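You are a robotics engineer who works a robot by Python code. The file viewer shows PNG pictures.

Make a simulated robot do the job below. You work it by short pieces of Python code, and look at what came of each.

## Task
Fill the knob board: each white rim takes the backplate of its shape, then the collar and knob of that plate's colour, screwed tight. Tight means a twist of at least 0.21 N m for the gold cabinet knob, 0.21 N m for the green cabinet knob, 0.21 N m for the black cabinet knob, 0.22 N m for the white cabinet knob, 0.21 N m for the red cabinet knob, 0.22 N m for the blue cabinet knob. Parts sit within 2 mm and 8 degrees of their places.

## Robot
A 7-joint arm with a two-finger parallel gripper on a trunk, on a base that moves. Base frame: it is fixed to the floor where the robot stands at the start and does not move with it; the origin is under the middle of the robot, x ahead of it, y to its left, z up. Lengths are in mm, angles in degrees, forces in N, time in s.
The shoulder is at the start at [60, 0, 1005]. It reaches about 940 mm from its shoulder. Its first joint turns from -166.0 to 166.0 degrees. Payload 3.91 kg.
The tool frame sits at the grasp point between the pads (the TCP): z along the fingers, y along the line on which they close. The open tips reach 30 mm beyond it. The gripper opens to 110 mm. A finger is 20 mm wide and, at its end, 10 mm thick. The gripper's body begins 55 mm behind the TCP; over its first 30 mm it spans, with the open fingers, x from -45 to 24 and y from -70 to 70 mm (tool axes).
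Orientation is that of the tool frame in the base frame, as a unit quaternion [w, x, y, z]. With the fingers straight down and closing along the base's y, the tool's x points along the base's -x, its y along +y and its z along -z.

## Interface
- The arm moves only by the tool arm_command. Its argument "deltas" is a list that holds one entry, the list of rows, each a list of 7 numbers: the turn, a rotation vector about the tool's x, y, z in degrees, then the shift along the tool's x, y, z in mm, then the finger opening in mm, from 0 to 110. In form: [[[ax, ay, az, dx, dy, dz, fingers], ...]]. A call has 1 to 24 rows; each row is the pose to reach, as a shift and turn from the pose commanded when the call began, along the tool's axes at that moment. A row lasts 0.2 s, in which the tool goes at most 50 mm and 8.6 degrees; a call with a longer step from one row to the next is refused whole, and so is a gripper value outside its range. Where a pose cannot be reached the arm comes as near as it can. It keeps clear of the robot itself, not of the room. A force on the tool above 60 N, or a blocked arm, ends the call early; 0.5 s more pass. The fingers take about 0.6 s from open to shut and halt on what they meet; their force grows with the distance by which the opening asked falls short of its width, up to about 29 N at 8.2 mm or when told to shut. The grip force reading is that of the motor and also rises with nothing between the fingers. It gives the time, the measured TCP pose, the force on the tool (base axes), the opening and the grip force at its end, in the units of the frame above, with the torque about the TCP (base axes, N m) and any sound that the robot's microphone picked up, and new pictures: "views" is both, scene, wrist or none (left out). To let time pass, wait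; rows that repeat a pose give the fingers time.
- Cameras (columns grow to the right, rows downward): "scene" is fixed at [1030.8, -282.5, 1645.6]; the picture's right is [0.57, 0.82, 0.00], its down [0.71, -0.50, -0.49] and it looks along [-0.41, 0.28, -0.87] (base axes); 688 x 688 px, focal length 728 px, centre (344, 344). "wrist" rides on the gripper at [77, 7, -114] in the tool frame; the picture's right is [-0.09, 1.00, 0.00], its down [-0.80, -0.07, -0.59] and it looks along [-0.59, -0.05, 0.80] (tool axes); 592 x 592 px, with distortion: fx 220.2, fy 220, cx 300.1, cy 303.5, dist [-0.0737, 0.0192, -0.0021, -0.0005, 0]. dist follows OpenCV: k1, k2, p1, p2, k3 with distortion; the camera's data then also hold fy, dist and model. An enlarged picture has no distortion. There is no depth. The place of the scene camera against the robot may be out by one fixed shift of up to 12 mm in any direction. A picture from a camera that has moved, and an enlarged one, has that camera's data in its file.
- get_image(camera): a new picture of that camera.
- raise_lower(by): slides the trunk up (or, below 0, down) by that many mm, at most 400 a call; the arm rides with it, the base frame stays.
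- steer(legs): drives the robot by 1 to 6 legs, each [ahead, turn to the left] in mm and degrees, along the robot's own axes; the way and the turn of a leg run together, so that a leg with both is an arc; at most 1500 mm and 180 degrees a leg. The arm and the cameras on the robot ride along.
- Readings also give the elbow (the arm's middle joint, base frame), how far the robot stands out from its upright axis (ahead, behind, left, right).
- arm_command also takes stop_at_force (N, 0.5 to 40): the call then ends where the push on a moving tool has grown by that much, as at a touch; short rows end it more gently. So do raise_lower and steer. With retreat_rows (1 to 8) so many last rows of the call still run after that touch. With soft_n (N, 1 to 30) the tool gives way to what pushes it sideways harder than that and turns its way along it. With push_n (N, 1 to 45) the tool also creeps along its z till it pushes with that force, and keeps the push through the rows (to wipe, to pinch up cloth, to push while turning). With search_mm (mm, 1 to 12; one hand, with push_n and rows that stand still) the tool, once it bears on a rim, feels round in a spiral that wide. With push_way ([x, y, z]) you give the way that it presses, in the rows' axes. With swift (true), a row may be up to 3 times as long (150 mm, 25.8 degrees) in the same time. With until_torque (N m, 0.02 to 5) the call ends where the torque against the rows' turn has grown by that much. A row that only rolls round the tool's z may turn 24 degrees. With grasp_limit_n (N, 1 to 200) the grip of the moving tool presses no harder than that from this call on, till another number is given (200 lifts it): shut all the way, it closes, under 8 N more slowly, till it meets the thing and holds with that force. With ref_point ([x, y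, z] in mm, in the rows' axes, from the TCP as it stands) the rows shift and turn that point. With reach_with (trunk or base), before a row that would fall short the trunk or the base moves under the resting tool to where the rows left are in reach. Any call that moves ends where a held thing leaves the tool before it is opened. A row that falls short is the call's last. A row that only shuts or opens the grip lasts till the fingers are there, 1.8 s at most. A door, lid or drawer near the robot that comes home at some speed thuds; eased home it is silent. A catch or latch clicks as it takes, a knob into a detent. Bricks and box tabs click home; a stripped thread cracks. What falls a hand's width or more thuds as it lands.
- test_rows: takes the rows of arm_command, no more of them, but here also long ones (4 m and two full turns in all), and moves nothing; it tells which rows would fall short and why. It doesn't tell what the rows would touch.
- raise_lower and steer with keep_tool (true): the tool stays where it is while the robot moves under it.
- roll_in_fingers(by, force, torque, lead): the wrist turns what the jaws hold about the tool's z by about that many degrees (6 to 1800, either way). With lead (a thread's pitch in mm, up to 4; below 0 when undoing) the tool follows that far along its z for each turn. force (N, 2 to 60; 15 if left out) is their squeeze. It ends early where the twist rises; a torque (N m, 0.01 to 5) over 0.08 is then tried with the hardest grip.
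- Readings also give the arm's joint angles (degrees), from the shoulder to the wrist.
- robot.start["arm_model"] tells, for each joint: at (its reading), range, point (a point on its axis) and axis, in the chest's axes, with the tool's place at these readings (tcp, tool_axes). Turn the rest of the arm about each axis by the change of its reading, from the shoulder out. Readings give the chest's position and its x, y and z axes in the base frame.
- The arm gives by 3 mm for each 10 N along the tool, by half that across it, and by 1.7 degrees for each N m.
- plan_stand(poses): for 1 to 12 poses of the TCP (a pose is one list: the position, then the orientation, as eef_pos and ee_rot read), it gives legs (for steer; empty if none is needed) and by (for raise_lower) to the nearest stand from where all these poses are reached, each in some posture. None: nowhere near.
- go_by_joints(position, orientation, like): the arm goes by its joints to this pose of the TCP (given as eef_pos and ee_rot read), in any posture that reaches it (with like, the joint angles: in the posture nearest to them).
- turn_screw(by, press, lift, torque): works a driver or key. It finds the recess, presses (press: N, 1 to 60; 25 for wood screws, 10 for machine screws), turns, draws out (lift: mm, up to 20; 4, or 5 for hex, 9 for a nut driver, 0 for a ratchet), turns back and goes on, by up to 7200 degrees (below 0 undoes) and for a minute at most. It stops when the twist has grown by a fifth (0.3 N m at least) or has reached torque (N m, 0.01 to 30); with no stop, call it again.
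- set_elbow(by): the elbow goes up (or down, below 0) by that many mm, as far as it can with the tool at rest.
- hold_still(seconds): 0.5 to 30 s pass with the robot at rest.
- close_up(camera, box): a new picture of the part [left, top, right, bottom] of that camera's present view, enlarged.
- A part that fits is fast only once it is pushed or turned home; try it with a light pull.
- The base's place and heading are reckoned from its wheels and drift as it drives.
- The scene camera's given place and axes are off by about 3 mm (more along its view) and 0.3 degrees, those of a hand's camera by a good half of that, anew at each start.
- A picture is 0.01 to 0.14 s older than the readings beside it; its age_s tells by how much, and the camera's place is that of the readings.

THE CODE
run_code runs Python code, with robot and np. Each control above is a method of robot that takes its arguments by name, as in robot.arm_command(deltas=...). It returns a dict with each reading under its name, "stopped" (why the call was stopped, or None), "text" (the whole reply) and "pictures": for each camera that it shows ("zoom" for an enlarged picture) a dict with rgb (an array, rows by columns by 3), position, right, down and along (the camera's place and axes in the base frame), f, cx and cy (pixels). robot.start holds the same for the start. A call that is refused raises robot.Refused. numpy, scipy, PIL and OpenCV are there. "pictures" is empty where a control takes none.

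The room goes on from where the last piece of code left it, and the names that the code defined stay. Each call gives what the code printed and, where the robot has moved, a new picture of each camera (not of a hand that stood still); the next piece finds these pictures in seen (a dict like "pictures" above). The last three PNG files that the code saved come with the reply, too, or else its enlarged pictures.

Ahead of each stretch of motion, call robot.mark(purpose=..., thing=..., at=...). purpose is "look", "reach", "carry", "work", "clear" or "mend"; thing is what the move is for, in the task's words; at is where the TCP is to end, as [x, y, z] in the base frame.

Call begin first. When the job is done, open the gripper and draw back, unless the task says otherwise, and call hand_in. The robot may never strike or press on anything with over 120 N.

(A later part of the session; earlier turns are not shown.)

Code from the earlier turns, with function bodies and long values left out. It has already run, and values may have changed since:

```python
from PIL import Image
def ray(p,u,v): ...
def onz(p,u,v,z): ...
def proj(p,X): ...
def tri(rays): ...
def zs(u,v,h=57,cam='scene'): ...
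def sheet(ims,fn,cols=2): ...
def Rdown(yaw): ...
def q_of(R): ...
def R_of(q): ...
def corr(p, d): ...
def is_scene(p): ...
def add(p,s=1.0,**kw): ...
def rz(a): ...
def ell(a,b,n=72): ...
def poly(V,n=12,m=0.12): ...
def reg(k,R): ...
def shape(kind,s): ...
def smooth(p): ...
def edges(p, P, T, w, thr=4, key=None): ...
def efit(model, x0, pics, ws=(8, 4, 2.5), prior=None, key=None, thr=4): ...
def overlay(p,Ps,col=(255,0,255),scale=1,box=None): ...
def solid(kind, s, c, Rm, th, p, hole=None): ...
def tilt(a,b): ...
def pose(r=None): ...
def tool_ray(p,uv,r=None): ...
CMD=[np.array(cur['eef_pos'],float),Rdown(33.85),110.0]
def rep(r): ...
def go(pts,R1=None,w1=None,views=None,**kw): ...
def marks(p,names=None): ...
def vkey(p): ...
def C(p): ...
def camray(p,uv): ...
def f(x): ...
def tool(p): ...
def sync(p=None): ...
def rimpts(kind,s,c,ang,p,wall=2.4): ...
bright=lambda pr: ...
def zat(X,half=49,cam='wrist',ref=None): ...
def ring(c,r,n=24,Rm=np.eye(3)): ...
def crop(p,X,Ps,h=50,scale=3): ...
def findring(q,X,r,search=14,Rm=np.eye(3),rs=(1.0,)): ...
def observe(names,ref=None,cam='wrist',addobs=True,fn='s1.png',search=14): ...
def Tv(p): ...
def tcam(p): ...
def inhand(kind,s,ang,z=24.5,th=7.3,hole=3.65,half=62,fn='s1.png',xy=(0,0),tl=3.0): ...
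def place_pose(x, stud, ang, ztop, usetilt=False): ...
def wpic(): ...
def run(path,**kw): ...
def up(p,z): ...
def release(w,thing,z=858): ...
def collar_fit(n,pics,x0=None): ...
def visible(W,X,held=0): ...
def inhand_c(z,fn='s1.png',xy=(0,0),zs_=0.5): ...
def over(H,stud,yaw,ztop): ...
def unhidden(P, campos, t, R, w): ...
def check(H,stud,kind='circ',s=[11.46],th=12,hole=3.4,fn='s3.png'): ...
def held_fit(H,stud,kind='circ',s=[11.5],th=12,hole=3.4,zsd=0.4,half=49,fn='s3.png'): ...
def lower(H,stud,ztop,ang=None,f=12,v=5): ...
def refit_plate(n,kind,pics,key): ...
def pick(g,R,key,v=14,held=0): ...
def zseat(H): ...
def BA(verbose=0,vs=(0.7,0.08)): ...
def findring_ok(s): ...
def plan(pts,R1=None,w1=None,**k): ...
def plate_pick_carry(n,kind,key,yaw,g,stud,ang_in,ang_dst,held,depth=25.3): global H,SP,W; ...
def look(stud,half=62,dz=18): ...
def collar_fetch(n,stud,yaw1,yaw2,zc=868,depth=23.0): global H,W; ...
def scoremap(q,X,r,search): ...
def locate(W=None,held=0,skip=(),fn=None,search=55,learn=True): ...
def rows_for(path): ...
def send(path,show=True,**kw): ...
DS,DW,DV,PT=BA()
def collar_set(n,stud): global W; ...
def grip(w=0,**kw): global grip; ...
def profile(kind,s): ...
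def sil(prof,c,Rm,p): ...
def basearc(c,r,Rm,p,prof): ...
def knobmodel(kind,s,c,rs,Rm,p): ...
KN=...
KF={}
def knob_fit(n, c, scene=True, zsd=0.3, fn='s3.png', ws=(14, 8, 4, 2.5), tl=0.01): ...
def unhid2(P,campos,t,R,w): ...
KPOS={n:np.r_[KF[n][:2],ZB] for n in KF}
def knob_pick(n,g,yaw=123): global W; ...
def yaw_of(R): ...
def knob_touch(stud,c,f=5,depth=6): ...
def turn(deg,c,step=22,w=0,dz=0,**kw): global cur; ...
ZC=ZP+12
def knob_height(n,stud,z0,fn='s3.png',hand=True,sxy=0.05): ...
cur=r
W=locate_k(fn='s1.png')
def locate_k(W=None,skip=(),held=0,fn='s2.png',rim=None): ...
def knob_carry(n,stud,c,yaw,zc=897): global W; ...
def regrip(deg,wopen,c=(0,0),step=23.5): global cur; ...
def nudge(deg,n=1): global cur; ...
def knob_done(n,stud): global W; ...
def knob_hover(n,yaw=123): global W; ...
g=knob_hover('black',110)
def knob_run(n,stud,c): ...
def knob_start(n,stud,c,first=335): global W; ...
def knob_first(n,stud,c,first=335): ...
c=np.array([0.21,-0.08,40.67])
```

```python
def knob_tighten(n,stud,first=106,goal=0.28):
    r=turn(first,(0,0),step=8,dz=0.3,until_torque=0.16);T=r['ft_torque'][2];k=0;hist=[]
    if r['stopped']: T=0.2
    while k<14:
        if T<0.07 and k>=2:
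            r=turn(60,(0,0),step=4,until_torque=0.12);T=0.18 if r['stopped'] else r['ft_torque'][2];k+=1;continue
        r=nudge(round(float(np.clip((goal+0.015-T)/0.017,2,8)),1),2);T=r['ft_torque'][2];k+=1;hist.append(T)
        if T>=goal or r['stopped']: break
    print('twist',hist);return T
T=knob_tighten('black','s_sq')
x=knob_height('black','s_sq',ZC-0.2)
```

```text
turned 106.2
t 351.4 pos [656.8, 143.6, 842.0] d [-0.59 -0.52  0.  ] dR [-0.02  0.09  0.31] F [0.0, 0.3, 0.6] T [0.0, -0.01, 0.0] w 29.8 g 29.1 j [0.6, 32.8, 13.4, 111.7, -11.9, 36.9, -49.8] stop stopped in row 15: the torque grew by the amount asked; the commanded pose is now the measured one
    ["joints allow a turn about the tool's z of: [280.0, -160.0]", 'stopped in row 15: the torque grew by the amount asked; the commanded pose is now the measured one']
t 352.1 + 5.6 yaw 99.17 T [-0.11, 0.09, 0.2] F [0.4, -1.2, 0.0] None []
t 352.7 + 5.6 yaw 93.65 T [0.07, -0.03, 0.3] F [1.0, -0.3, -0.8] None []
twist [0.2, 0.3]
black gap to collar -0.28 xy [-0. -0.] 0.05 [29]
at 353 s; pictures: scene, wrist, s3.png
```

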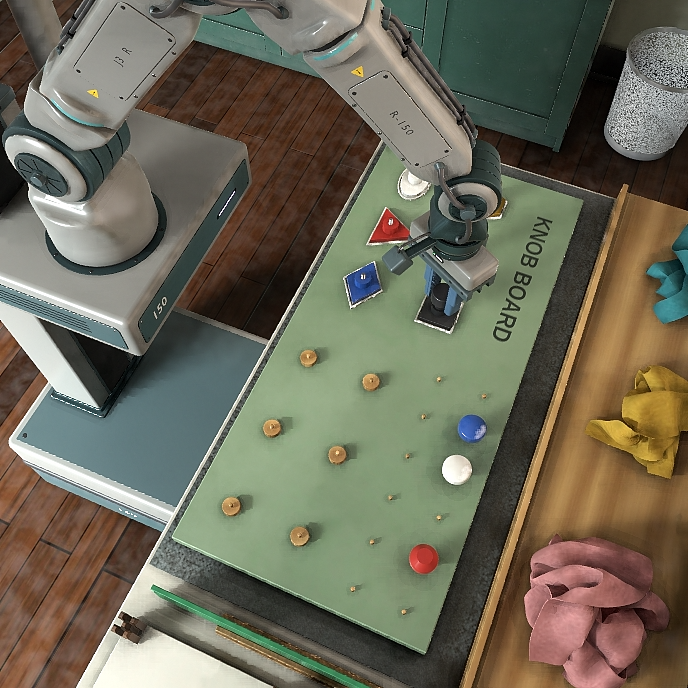

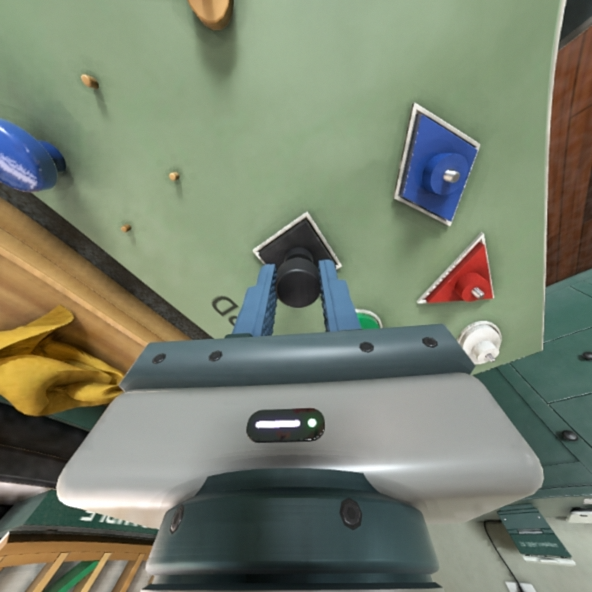

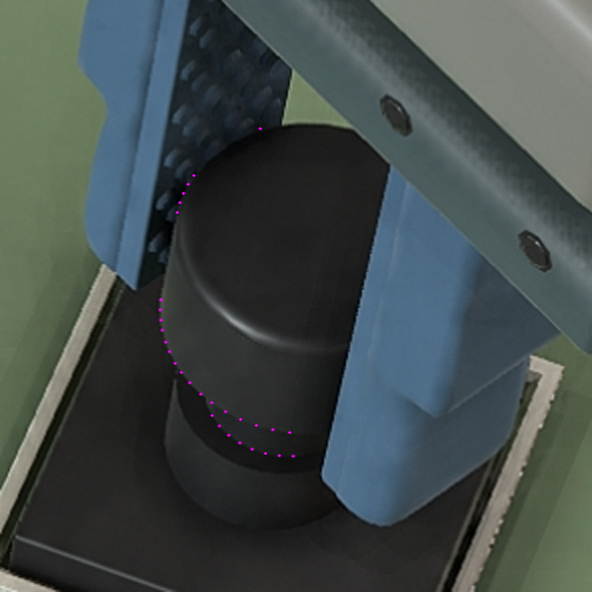

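```python
knob_done('black','s_sq')
g=knob_hover('red',105);assert W is not None
c=knob_pick('red',g,105)
c=knob_carry('red','s_tri',c,228)
```

```text
view [ 0.11 -0.41  0.25 -0.05 -0.   -0.01] {'black': (0.5, 60), 's_dia': (0.3, 28), 's_tri': (0.3, 34), 'R_sq': (0.7, 22)}
tool [657.41 143.92 842.49] vs cmd [-0.02 -0.09  0.09] [-0.13  0.16  0.06]
after release T [0.0, -0.01, 0.0] 41.6
t 356.5 pos [919.3, -81.0, 857.1] d [-0.47 -0.13 -2.01] dR [ 0.25 -0.05 -0.05] F [0.4, 0.4, -0.3] T [-0.01, 0.03, 0.01] w 41.6 g 0.1 j [31.5, 47.5, 11.8, 79.0, -10.4, 54.5, -88.3] stop None
    ["joints allow a turn about the tool's z of: [300.0, -110.0]"]
view [-0.5   0.13 -0.01 -0.02 -0.01 -0.02] {'red': (0.3, 91), 'd_5': (0.8, 33), 'd_3': (0.5, 33)}
tool [919.29 -81.17 857.96] vs cmd [-0.48 -0.3  -1.15] [ 0.15 -0.11 -0.13]
view [ 1.21  0.2  -0.26  0.03 -0.03 -0.12] {'red': (0.3, 92), 'd_5': (0.8, 33), 'd_3': (0.7, 34)}
tool [920.5  -81.37 823.71] vs cmd [ 0.73 -0.5   0.6 ] [ 0.24 -0.12 -0.18]
knob base in tool [-0.53  0.7  40.6 ]
t 358.7 pos [920.3, -81.1, 823.0] d [-0.2   0.27 -0.71] dR [-0.16  0.21 -0.03] F [-0.1, -1.1, 0.6] T [-0.02, -0.02, 0.02] w 30.7 g 28.9 j [31.0, 50.7, 11.2, 78.9, -11.1, 51.7, -87.8] stop None
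    ['mean force: [-0.43, -0.15, 0.28]', "joints allow a turn about the tool's z of: [300.0, -110.0]"]
knob in tool [-0.96 -0.05 40.58  0.    0.  ] 0.54 [87] base at [920.39 -80.26 783.14]
t 363.4 pos [504.0, 170.5, 854.8] d [-0.57  0.62 -1.42] dR [-0.14  0.31  0.05] F [-0.3, 0.1, -0.2] T [-0.01, 0.02, -0.04] w 30.7 g 29.1 j [8.4, 30.3, 44.0, 125.1, -34.6, 37.6, -134.0] stop None
    ["joints allow a turn about the tool's z of: [360.0, -70.0]"]
view [ 0.82  1.23 -0.5  -0.01 -0.06 -0.02] {'green': (0.5, 69), 's_oval': (0.5, 31), 'black': (0.7, 44), 's_dia': (0.3, 36), 'R_tri': (0.3, 10)}
tool [504.25 170.51 856.25] vs cmd [-0.32  0.62  0.03] [-0.09  0.33  0.04]
knob in tool [-0.71 -0.01 40.22  0.    0.  ] 0.39 [92, 16] base at [503.53 169.93 816.03]
base-stud [-0.35  0.72  4.9 ]
at 363 s; pictures: scene, wrist, s2.png, s3.png
```

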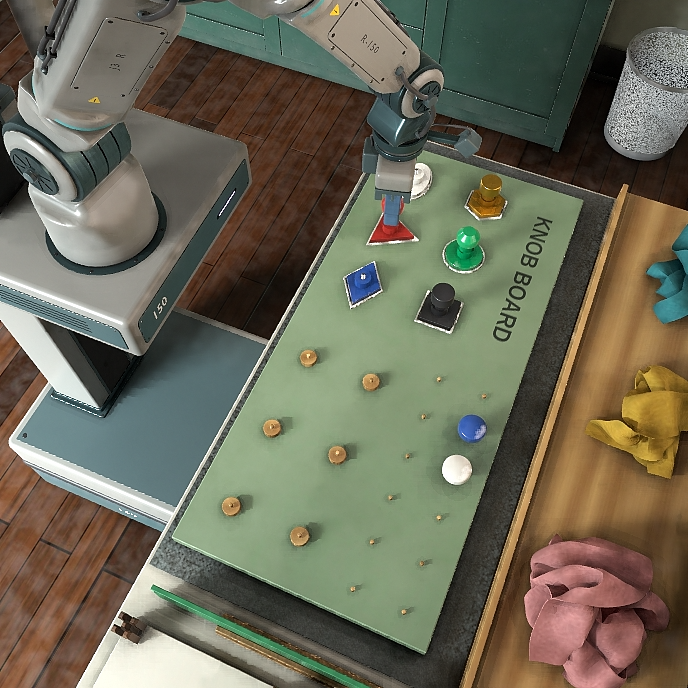

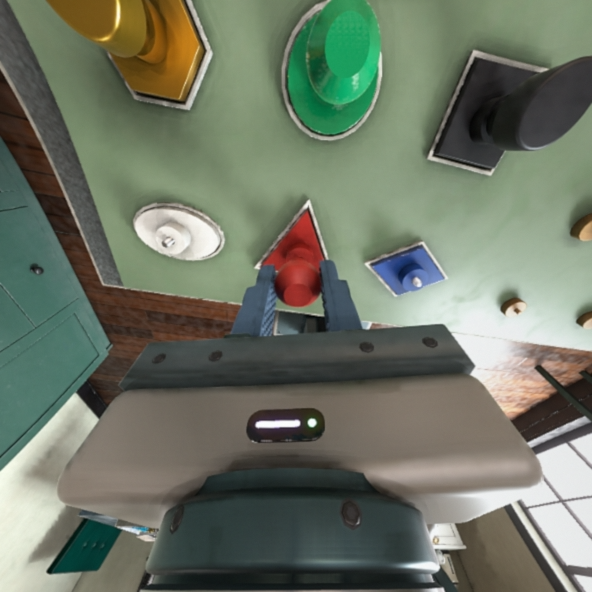

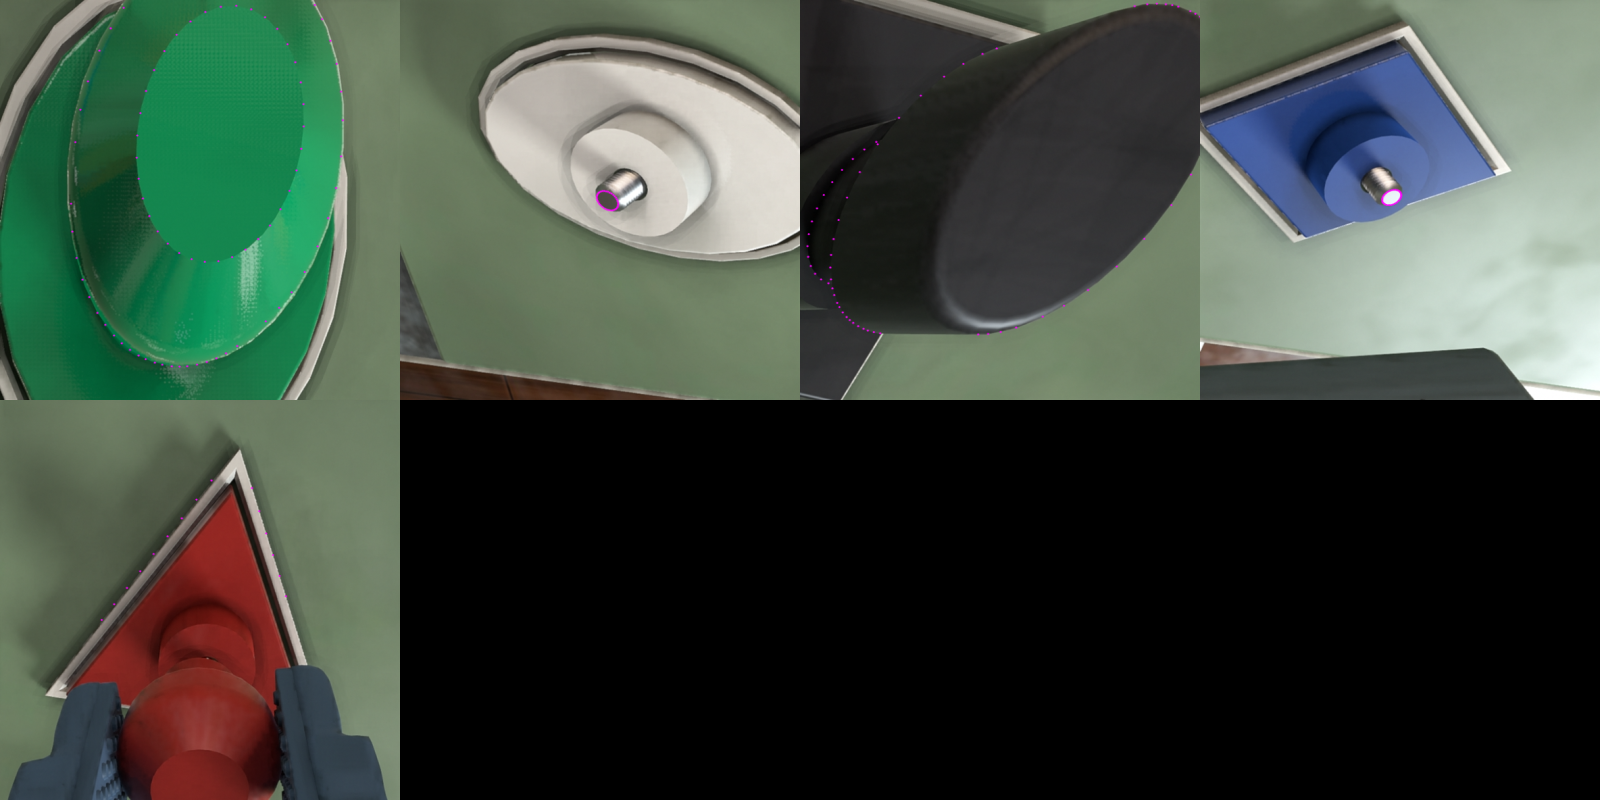

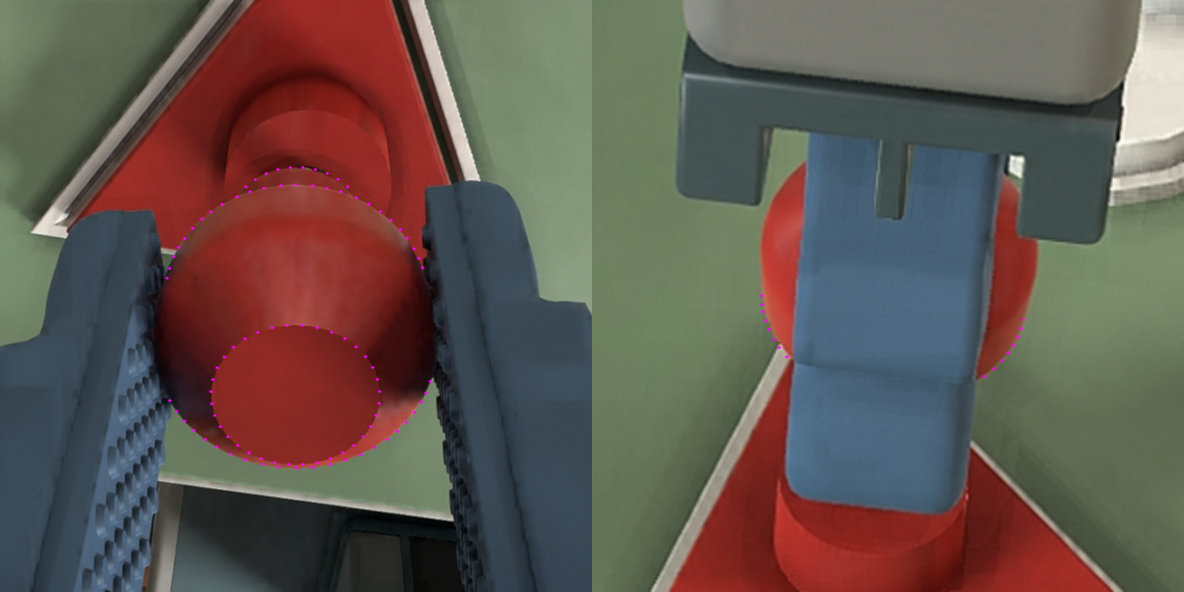

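```python
c=knob_start('red','s_tri',c)
tot=knob_run('red','s_tri',c);print(tot)
```

```text
t 365.5 pos [503.7, 170.7, 846.5] d [-0.67  0.97  0.  ] dR [-0.36 -0.04  0.01] F [-0.4, -0.3, 1.1] T [0.0, -0.03, -0.02] w 30.7 g 28.7 j [6.9, 31.1, 42.4, 125.4, -36.4, 36.6, -132.3] stop stopped in row 7: the force on the tool changed by as much as was asked; the commanded pose now lies on the row's line, as far along as the tool got
    ["joints allow a turn about the tool's z of: [360.0, -70.0]", "stopped in row 7: the force on the tool changed by as much as was asked; the commanded pose now lies on the row's line, as far along as the tool got"]
view [ 0.62 -0.08  0.03 -0.01  0.05 -0.07] {'green': (0.5, 64), 's_oval': (0.4, 33), 's_dia': (0.2, 36), 'R_tri': (0.4, 8)}
tool [504.27 169.69 847.39] vs cmd [-0.1  -0.04  0.89] [-0.33 -0.25 -0.02]
knob in tool [-0.74 -0.03 40.35  0.    0.  ] 0.29 [92, 15] base at [503.93 168.93 807.04]
base-stud [ 0.04 -0.28 -4.09]
turned 335
t 369.4 pos [504.6, 169.3, 846.3] d [ 0.6  -0.56  0.  ] dR [0.31 0.09 0.06] F [0.0, -0.7, 2.3] T [0.03, 0.0, -0.01] w 30.7 g 29.1 j [-62.5, 30.4, -40.4, 125.6, 34.5, 35.2, 137.9] stop None
    ["joints allow a turn about the tool's z of: [60.0, -360.0]"]
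red gap to collar 2.97 xy [-0.01 -0.18] 0.15 [32]
t 373.7 pos [503.2, 168.3, 844.3] d [-0.55 -0.86 -2.  ] dR [0.42 0.04 0.29] F [-0.2, 1.7, 0.5] T [0.03, -0.03, 0.05] w 30.7 g 29.0 j [8.2, 31.8, 43.9, 125.9, -38.7, 36.4, -130.5] stop None
    ["joints allow a turn about the tool's z of: [360.0, -70.0]"]
turned 335
t 377.8 pos [502.6, 169.2, 844.1] d [-1.15  0.04  0.  ] dR [ 0.22  0.02 -0.01] F [-0.7, -1.6, 0.1] T [0.05, -0.02, -0.01] w 30.7 g 28.7 j [-62.6, 30.7, -40.5, 125.8, 35.0, 35.0, 137.4] stop None
    ["joints allow a turn about the tool's z of: [60.0, -360.0]"]
red gap to collar 1.97 xy [-0.01 -0.19] 0.21 [28]
t 382.8 pos [504.0, 168.5, 844.6] d [ 0.25 -0.66  0.5 ] dR [ 0.22 -0.05  0.14] F [0.6, -1.0, 1.1] T [-0.01, -0.02, 0.04] w 31.0 g 28.8 j [8.5, 31.9, 44.5, 125.9, -39.1, 36.8, -129.9] stop None
    ["joints allow a turn about the tool's z of: [360.0, -70.0]"]
turned 335
t 386.9 pos [503.2, 168.6, 844.3] d [-0.55 -0.56  0.  ] dR [ 0.28 -0.07  0.06] F [0.6, -0.1, 3.2] T [-0.07, 0.04, -0.04] w 31.0 g 29.0 j [-62.1, 30.5, -39.8, 125.9, 34.5, 34.6, 137.7] stop None
    ["joints allow a turn about the tool's z of: [60.0, -360.0]"]
red gap to collar 0.7 xy [-0.25 -0.01] 0.29 [29]
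t 391.5 pos [502.9, 169.2, 842.9] d [-0.85  0.04 -1.4 ] dR [0.12 0.15 0.14] F [-0.8, -0.3, 0.9] T [0.03, 0.03, 0.01] w 30.5 g 29.2 j [8.5, 32.3, 44.3, 125.8, -39.3, 36.5, -129.8] stop None
    ["joints allow a turn about the tool's z of: [360.0, -70.0]"]
turned 335
t 395.1 pos [503.3, 168.8, 841.5] d [-0.45 -0.36  0.  ] dR [ 0.47  0.06 -0.01] F [0.2, -0.6, 0.2] T [0.0, -0.05, -0.01] w 30.5 g 29.0 j [-62.4, 30.9, -40.2, 125.9, 35.5, 34.7, 137.0] stop None
    ["joints allow a turn about the tool's z of: [60.0, -360.0]"]
red gap to collar -0.22 xy [-0.26 -0.01] 0.26 [25]
t 399.7 pos [503.3, 169.2, 841.3] d [-0.45  0.04 -0.2 ] dR [ 0.22 -0.05  0.14] F [1.7, 1.6, 0.8] T [-0.02, -0.06, 0.03] w 30.4 g 29.2 j [8.3, 32.4, 44.2, 125.8, -39.5, 36.5, -129.7] stop None
    ["joints allow a turn about the tool's z of: [360.0, -70.0]"]
1340
at 400 s; pictures: scene, wrist, s1.png, s3.png
```

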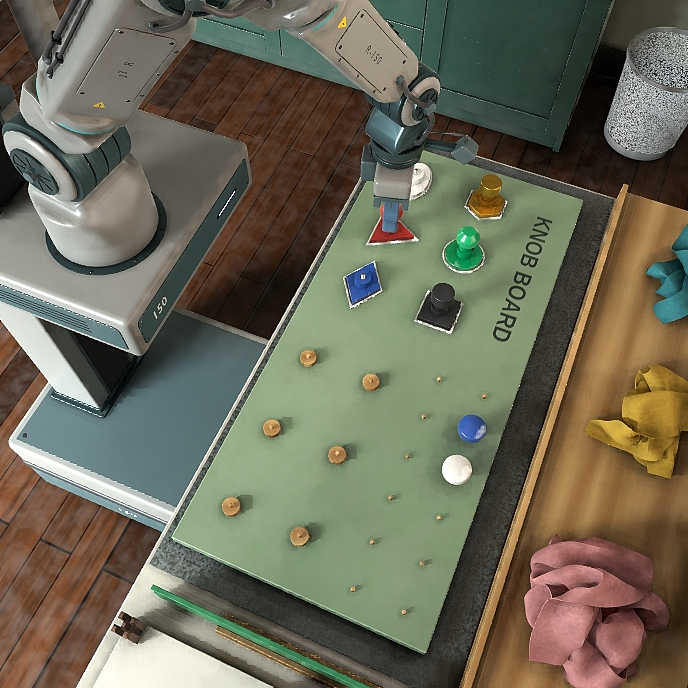

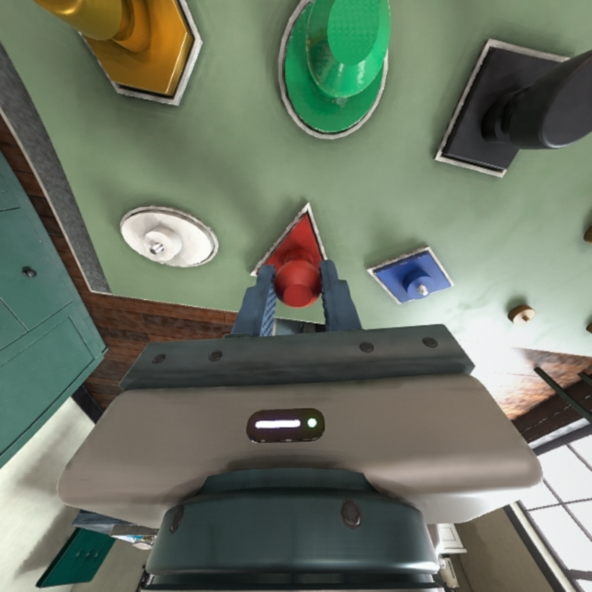

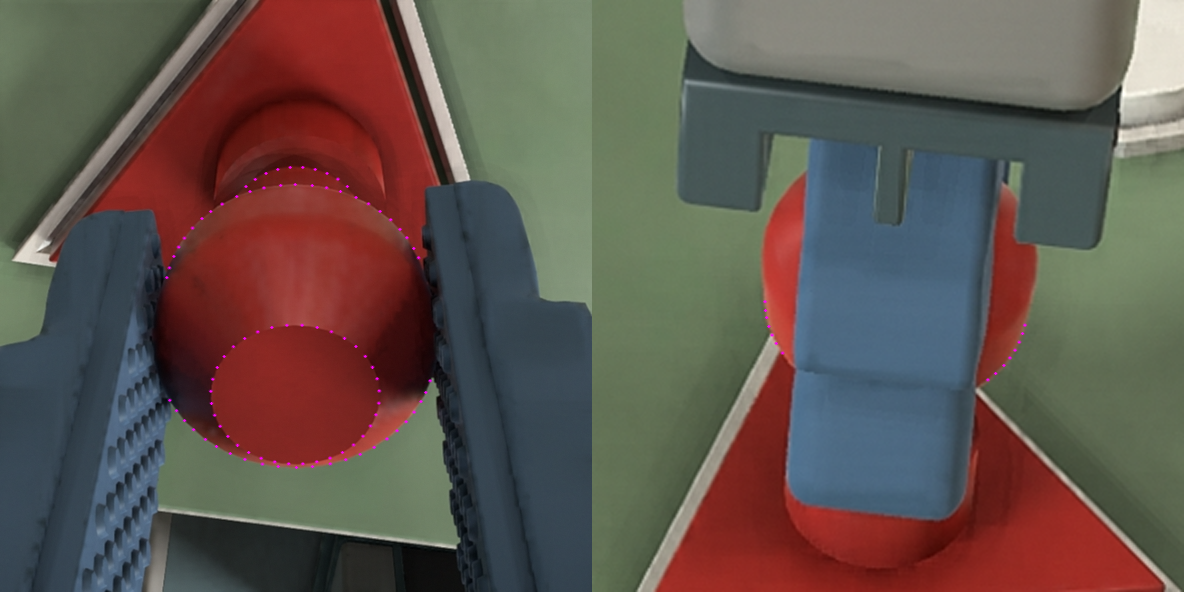

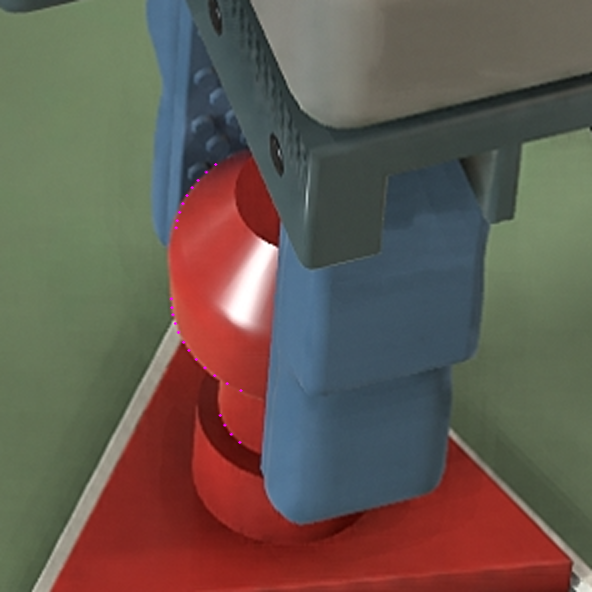

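```python
T=knob_tighten('red','s_tri',first=100)
x=knob_height('red','s_tri',ZC-0.2)
```

```text
turned 100
t 402.8 pos [503.5, 169.2, 841.1] d [-0.25  0.04  0.  ] dR [0.18 0.45 0.39] F [-0.2, -0.2, -0.2] T [-0.06, 0.08, 0.1] w 30.4 g 28.9 j [-11.1, 26.5, 20.2, 125.6, -17.3, 30.8, -50.2] stop None
    ["joints allow a turn about the tool's z of: [300.0, -170.0]"]
t 403.7 + 8.0 yaw 120.57 T [-0.07, 0.07, 0.23] F [-1.6, 0.8, 0.8] None []
t 404.3 + 3.8 yaw 116.97 T [-0.1, 0.17, 0.26] F [-0.2, 0.5, 0.7] None []
t 404.8 + 2.1 yaw 115.16 T [0.1, -0.15, 0.29] F [-0.7, 0.2, 1.0] None []
twist [0.23, 0.26, 0.29]
red gap to collar -0.56 xy [-0.24 -0.01] 0.21 [75]
at 405 s; pictures: scene, wrist, s3.png
```

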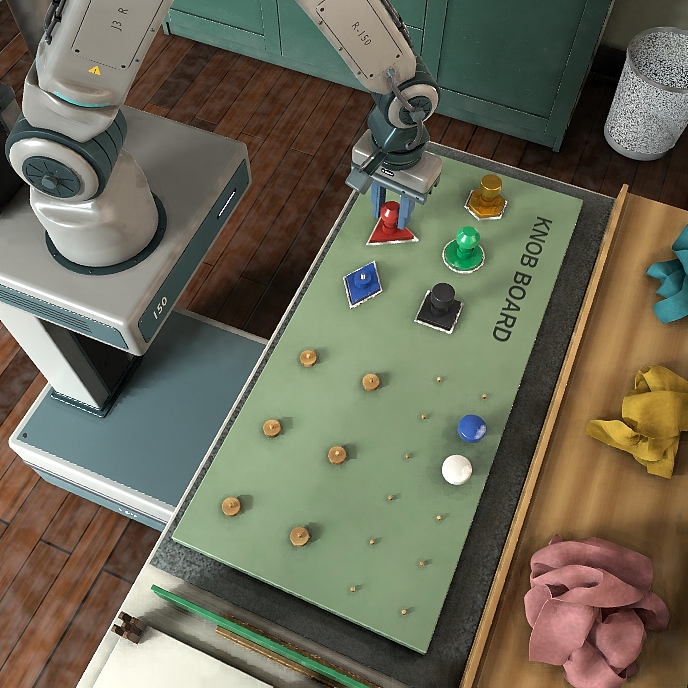

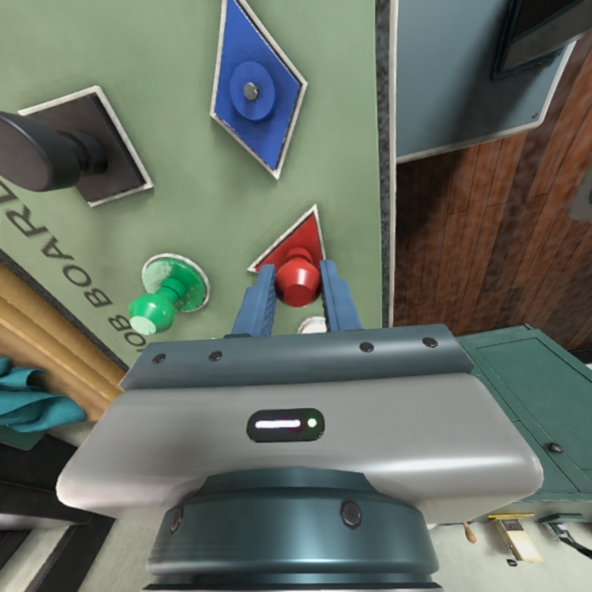

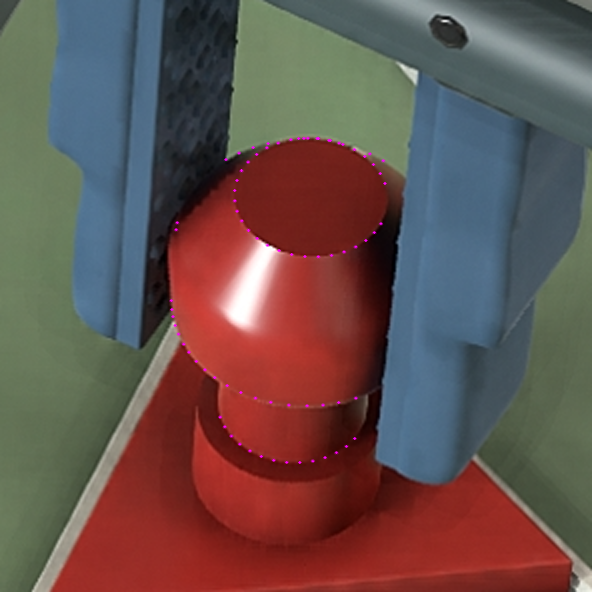

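```python
knob_done('red','s_tri');KPOS['red']=KPOS['red']+[-0.15,0,-0.2]
g=knob_hover('white',120);assert W is not None
c=knob_pick('white',g,120)
c=knob_carry('white','s_oval',c,238)
```

```text
view [ 1.92 -0.29 -0.31 -0.06 -0.01 -0.01] {'s_dia': (0.4, 35), 'red': (0.4, 96), 'black': (0.5, 38), 'green': (0.3, 100), 'R_tri': (0.2, 16)}
tool [504.06 169.21 841.83] vs cmd [ 0.18 -0.    0.33] [ 0.1  -0.04 -0.04]
after release T [0.03, 0.01, 0.01] 41.5
t 408.8 pos [855.8, 14.0, 860.5] d [-0.68 -2.23  1.39] dR [-0.11 -0.2  -0.26] F [0.1, 0.6, 0.7] T [0.02, -0.01, -0.01] w 46.8 g 0.1 j [23.3, 42.5, 14.4, 88.8, -12.9, 50.0, -90.0] stop None
    ["joints allow a turn about the tool's z of: [310.0, -110.0]"]
view [ 0.55 -0.59 -0.05  0.04 -0.03 -0.01] {'white': (0.5, 60), 'd_3': (1.2, 32), 'blue': (0.4, 39), 'd_1': (0.8, 33)}
tool [855.7   15.02 860.06] vs cmd [-0.78 -1.21  0.95] [-0.15 -0.26 -0.32]
view [ 0.22 -0.84 -0.03  0.    0.   -0.08] {'white': (0.5, 60), 'd_3': (0.7, 32)}
tool [856.7   15.72 824.06] vs cmd [ 0.22 -0.51  0.94] [-0.09 -0.3   0.23]
knob base in tool [-0.71  0.08 40.94]
t 410.7 pos [856.7, 17.7, 823.5] d [ 0.    1.98 -0.56] dR [0.34 0.28 0.02] F [0.8, -0.3, 0.2] T [-0.03, 0.03, -0.04] w 33.4 g 29.2 j [22.9, 46.1, 14.0, 89.0, -13.7, 46.6, -89.9] stop None
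    ['mean force: [0.14, 0.26, -0.3]', "joints allow a turn about the tool's z of: [310.0, -110.0]"]
knob in tool [-0.3  -0.04 41.53 -0.    0.  ] 0.35 [48] base at [856.8   15.94 782.53]
t 415.4 pos [446.4, 258.4, 856.3] d [-0.48  1.07 -0.86] dR [0.51 0.02 0.05] F [0.8, -0.3, -0.8] T [0.03, 0.02, 0.02] w 33.4 g 28.9 j [-5.8, 36.8, 43.5, 113.9, -36.7, 43.3, -132.8] stop None
    ["joints allow a turn about the tool's z of: [360.0, -60.0]"]
view [ 0.93  0.15  0.64  0.07 -0.01  0.05] {'gold': (0.9, 45), 'green': (0.5, 94), 'R_oval': (1.1, 26)}
tool [447.54 258.57 856.6 ] vs cmd [ 0.66  1.23 -0.56] [ 0.59  0.07 -0.08]
knob in tool [-0.39 -0.09 41.76 -0.    0.  ] 0.51 [42, 18] base at [447.2  258.71 814.84]
base-stud [0.52 1.61 3.7 ]
at 415 s; pictures: scene, wrist, s2.png, s3.png
```

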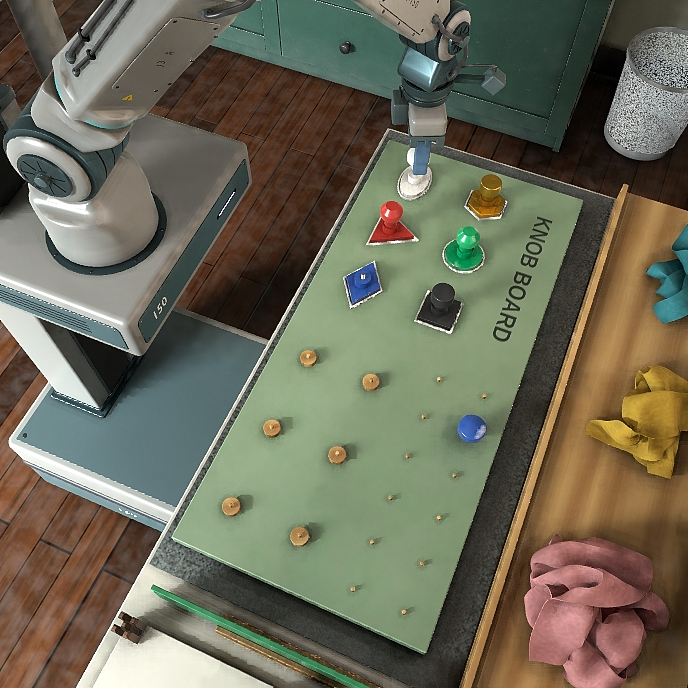

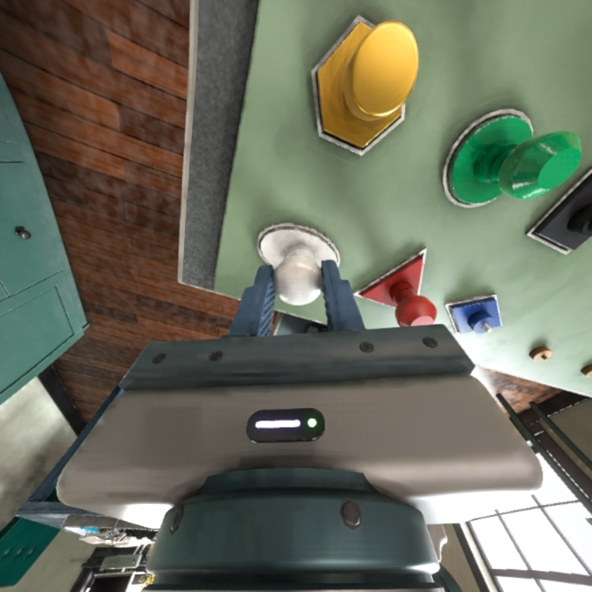

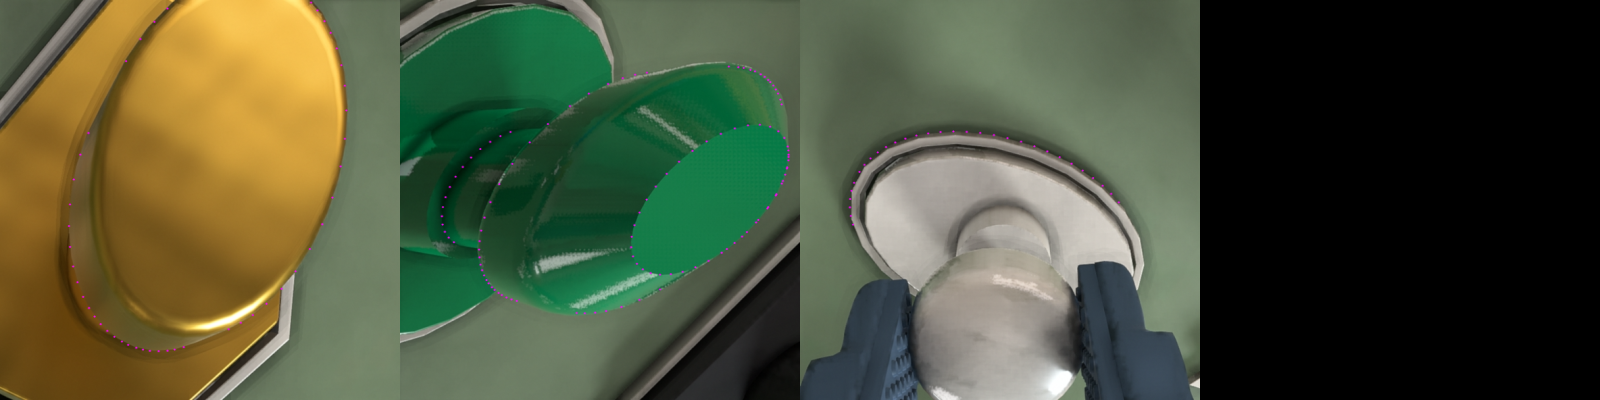

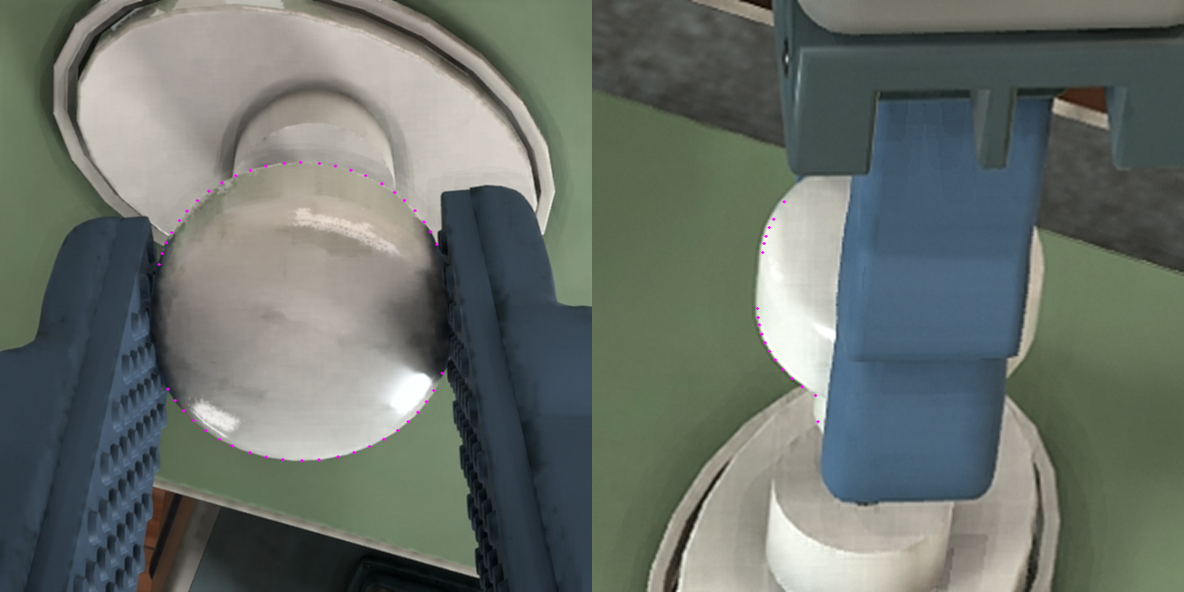

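```python
def knob_touch(stud,c,f=5,depth=6):
    R=Rdown(yaw_of(CMD[1]));p=PT[stud]-R.apply(c);z0=CMD[0][2]-0.8;n=int(np.ceil((z0-p[2]+5.8)/1.5))
    return send([(up(p,z),R,0) for z in np.linspace(z0,p[2]-5.8,n+1)],stop_at_force=f)
c=knob_start('white','s_oval',c)
tot=knob_run('white','s_oval',c);print(tot)
```

```text
t 417.4 pos [445.6, 257.2, 847.7] d [-1.37 -0.18  0.  ] dR [-0.41  0.03 -0.02] F [0.1, -0.6, 0.5] T [0.04, 0.02, 0.04] w 33.4 g 29.0 j [-6.6, 37.9, 42.7, 113.7, -37.3, 43.4, -132.2] stop stopped in row 7: the force on the tool changed by as much as was asked; the commanded pose now lies on the row's line, as far along as the tool got
    ["joints allow a turn about the tool's z of: [360.0, -60.0]", "stopped in row 7: the force on the tool changed by as much as was asked; the commanded pose now lies on the row's line, as far along as the tool got"]
view [ 1.95 -0.88  0.98  0.1  -0.05  0.01] {'gold': (0.5, 40), 'green': (0.4, 76), 'R_oval': (1.0, 26)}
tool [446.75 257.2  848.06] vs cmd [-0.21 -0.19  0.36] [-0.32  0.02  0.01]
knob in tool [-0.31 -0.13 41.74 -0.    0.  ] 0.42 [45, 19] base at [446.46 256.77 806.32]
base-stud [-0.22 -0.33 -4.81]
turned 335
t 421.4 pos [446.7, 257.3, 846.2] d [0.05 0.01 0.  ] dR [ 0.32 -0.02 -0.23] F [0.3, -0.4, 2.7] T [-0.03, 0.02, 0.04] w 33.4 g 29.0 j [-70.5, 36.4, -38.8, 114.0, 34.2, 41.5, 141.8] stop None
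    ["joints allow a turn about the tool's z of: [50.0, -360.0]"]
white gap to collar 2.19 xy [-0.6  -0.01] 0.26 [31]
Traceback (most recent call last):
  File "code84", line 5, in <module>
    c=knob_start('white','s_oval',c)
  File "code78", line 8, in knob_start
    knob_first(n,stud,c2,first);return c2
    ~~~~~~~~~~^^^^^^^^^^^^^^^^^
  File "code78", line 12, in knob_first
    x=knob_height(n,stud,ZC+2.9);assert x is None or abs(x[2]-ZC-2.9)<0.45
                                        ^^^^^^^^^^^^^^^^^^^^^^^^^^^^^^^^^^
AssertionError
at 421 s; pictures: scene, wrist, s1.png, s3.png
```

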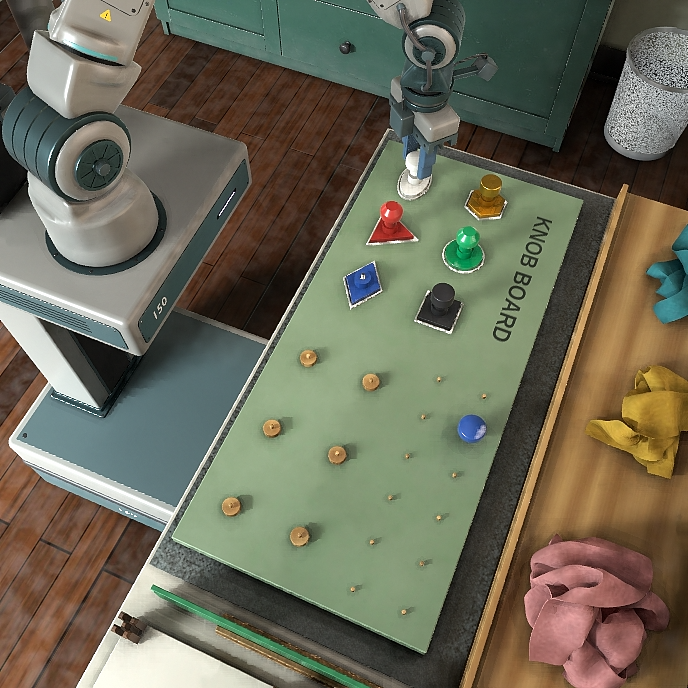

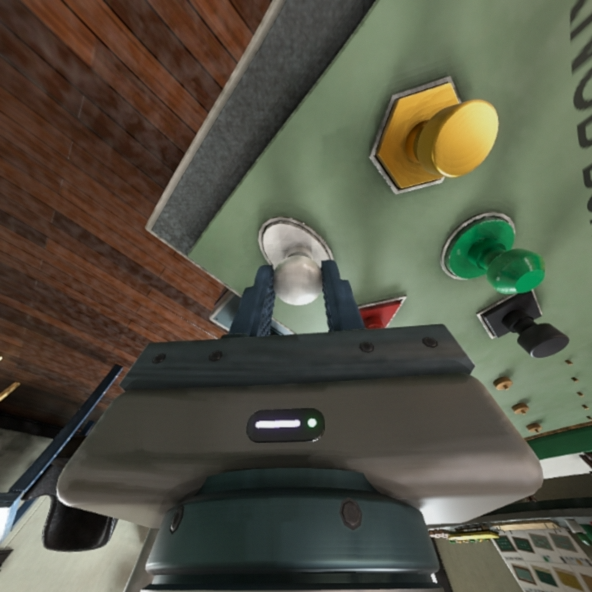

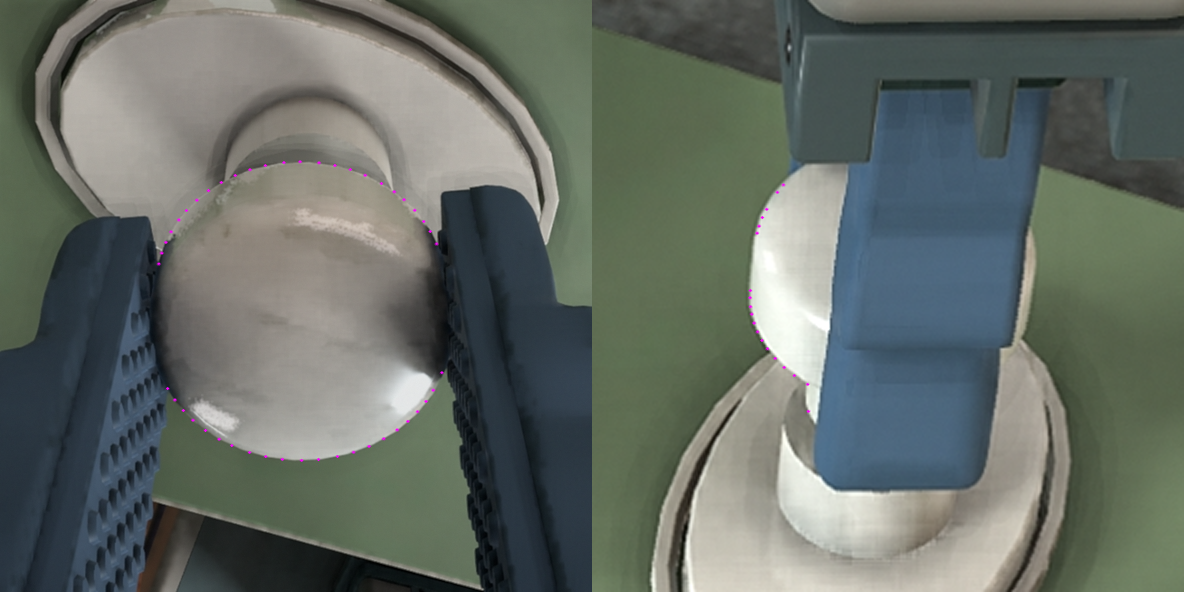

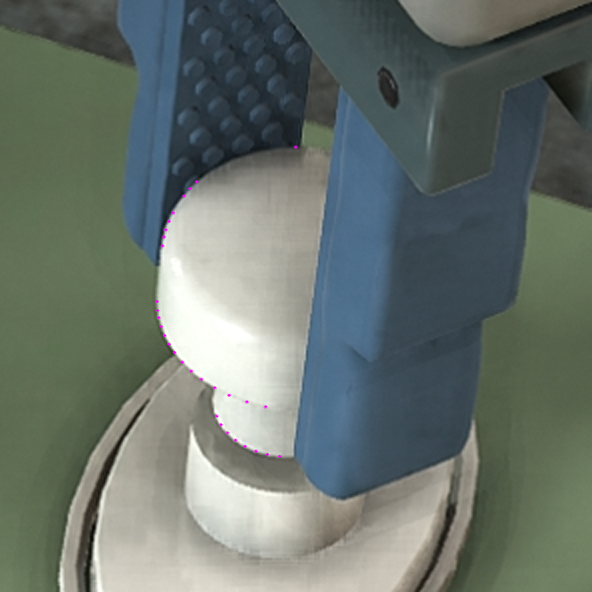

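```python
def knob_height(n,stud,z0,fn='s3.png',hand=True):
    q=C(zat(up(PT[stud],z0+18),57,'scene'));kind=KN[n][0];s=KF[n][3:]
    v=PT[stud]-q['position'];lat=np.array([v[1],-v[0],0]);lat/=np.linalg.norm(lat)
    gm=lambda x,p:knobmodel(kind,s,up(PT[stud],x[1])+lat*x[0],KF[n][2],np.eye(3),p);x0=np.array([0,z0])
    o=gm(x0,q);ok=o[2].copy()
    if hand: ok&=unhid2(o[0],q['position'],np.array(cur['eef_pos']),R_of(cur['ee_rot']),cur['width']-1)
    m=lambda x,p:(*gm(x,p)[:2],ok)
    if ok.sum()<6: print('hidden');return None
    x,e,cnt=efit(m,x0,[q],ws=(6,4,2.5),prior=[0.3,2])
    print(n,'gap to collar',round(x[1]-ZC,2),'side',round(x[0],2),round(e,2),cnt)
    if fn: Image.fromarray(overlay(q,[m(x,q)[0][ok]],box=[196,196,492,492],scale=2)).save(fn)
    return np.r_[0,0,x[1]]
x=knob_height('white','s_oval',ZC+2.9)
assert abs(x[2]-ZC-2.9)<0.45
c=np.array([-0.31,-0.1,41.7])
tot=knob_run('white','s_oval',c);print(tot)
```

```text
white gap to collar 2.66 side -0.4 0.27 [31]
t 426.4 pos [446.4, 258.2, 845.4] d [-0.11  1.2  -0.8 ] dR [0.11 0.13 0.12] F [0.5, -0.3, 1.3] T [-0.01, -0.01, 0.01] w 33.4 g 28.8 j [-5.4, 38.8, 44.4, 113.8, -39.3, 43.8, -130.6] stop None
    ["joints allow a turn about the tool's z of: [360.0, -60.0]"]
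turned 335
t 430.2 pos [446.7, 258.2, 844.8] d [0.19 1.2  0.  ] dR [ 0.09  0.08 -0.07] F [1.8, 1.4, -0.5] T [-0.03, -0.01, -0.01] w 33.4 g 29.1 j [-70.2, 36.5, -38.3, 113.9, 34.1, 41.3, 141.9] stop None
    ["joints allow a turn about the tool's z of: [50.0, -360.0]"]
white gap to collar 1.7 side -0.4 0.24 [35]
t 434.9 pos [446.7, 257.9, 844.6] d [ 0.19  0.9  -0.2 ] dR [0.27 0.08 0.22] F [-0.6, -0.1, 0.4] T [-0.07, -0.02, 0.01] w 33.2 g 29.5 j [-4.8, 39.3, 45.2, 113.9, -40.4, 44.0, -130.0] stop None
    ["joints allow a turn about the tool's z of: [360.0, -60.0]"]
turned 335
t 438.5 pos [445.7, 256.2, 843.4] d [-0.81 -0.8   0.  ] dR [ 0.09  0.08 -0.07] F [0.3, -2.2, -0.5] T [0.03, -0.02, 0.05] w 33.2 g 28.9 j [-70.0, 36.8, -38.2, 113.9, 34.2, 41.2, 141.7] stop None
    ["joints allow a turn about the tool's z of: [50.0, -360.0]"]
white gap to collar 0.71 side -0.38 0.29 [32]
t 443.4 pos [445.5, 255.9, 843.3] d [-1.01 -1.1  -0.1 ] dR [-0.09  0.02 -0.04] F [-0.4, -1.0, 0.8] T [-0.01, 0.05, 0.05] w 33.2 g 29.1 j [-4.9, 39.4, 45.2, 113.9, -40.4, 44.0, -129.6] stop None
    ["joints allow a turn about the tool's z of: [360.0, -60.0]"]
turned 335
t 447.0 pos [446.3, 256.7, 843.3] d [-0.21 -0.3   0.  ] dR [ 0.16 -0.01 -0.07] F [-0.2, -2.3, 0.1] T [-0.03, -0.02, 0.05] w 33.2 g 29.3 j [-70.5, 36.9, -38.8, 114.1, 34.9, 41.1, 141.1] stop None
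    ["joints allow a turn about the tool's z of: [50.0, -360.0]"]
white gap to collar -0.16 side -0.4 0.25 [32]
t 451.7 pos [447.0, 257.9, 842.5] d [ 0.49  0.9  -0.8 ] dR [ 0.07 -0.03  0.06] F [-0.3, -0.1, -0.5] T [0.07, 0.05, 0.03] w 33.2 g 29.0 j [-5.6, 39.1, 44.2, 113.8, -39.7, 43.7, -130.3] stop None
    ["joints allow a turn about the tool's z of: [360.0, -60.0]"]
1340
at 452 s; pictures: scene, wrist, s3.png
```

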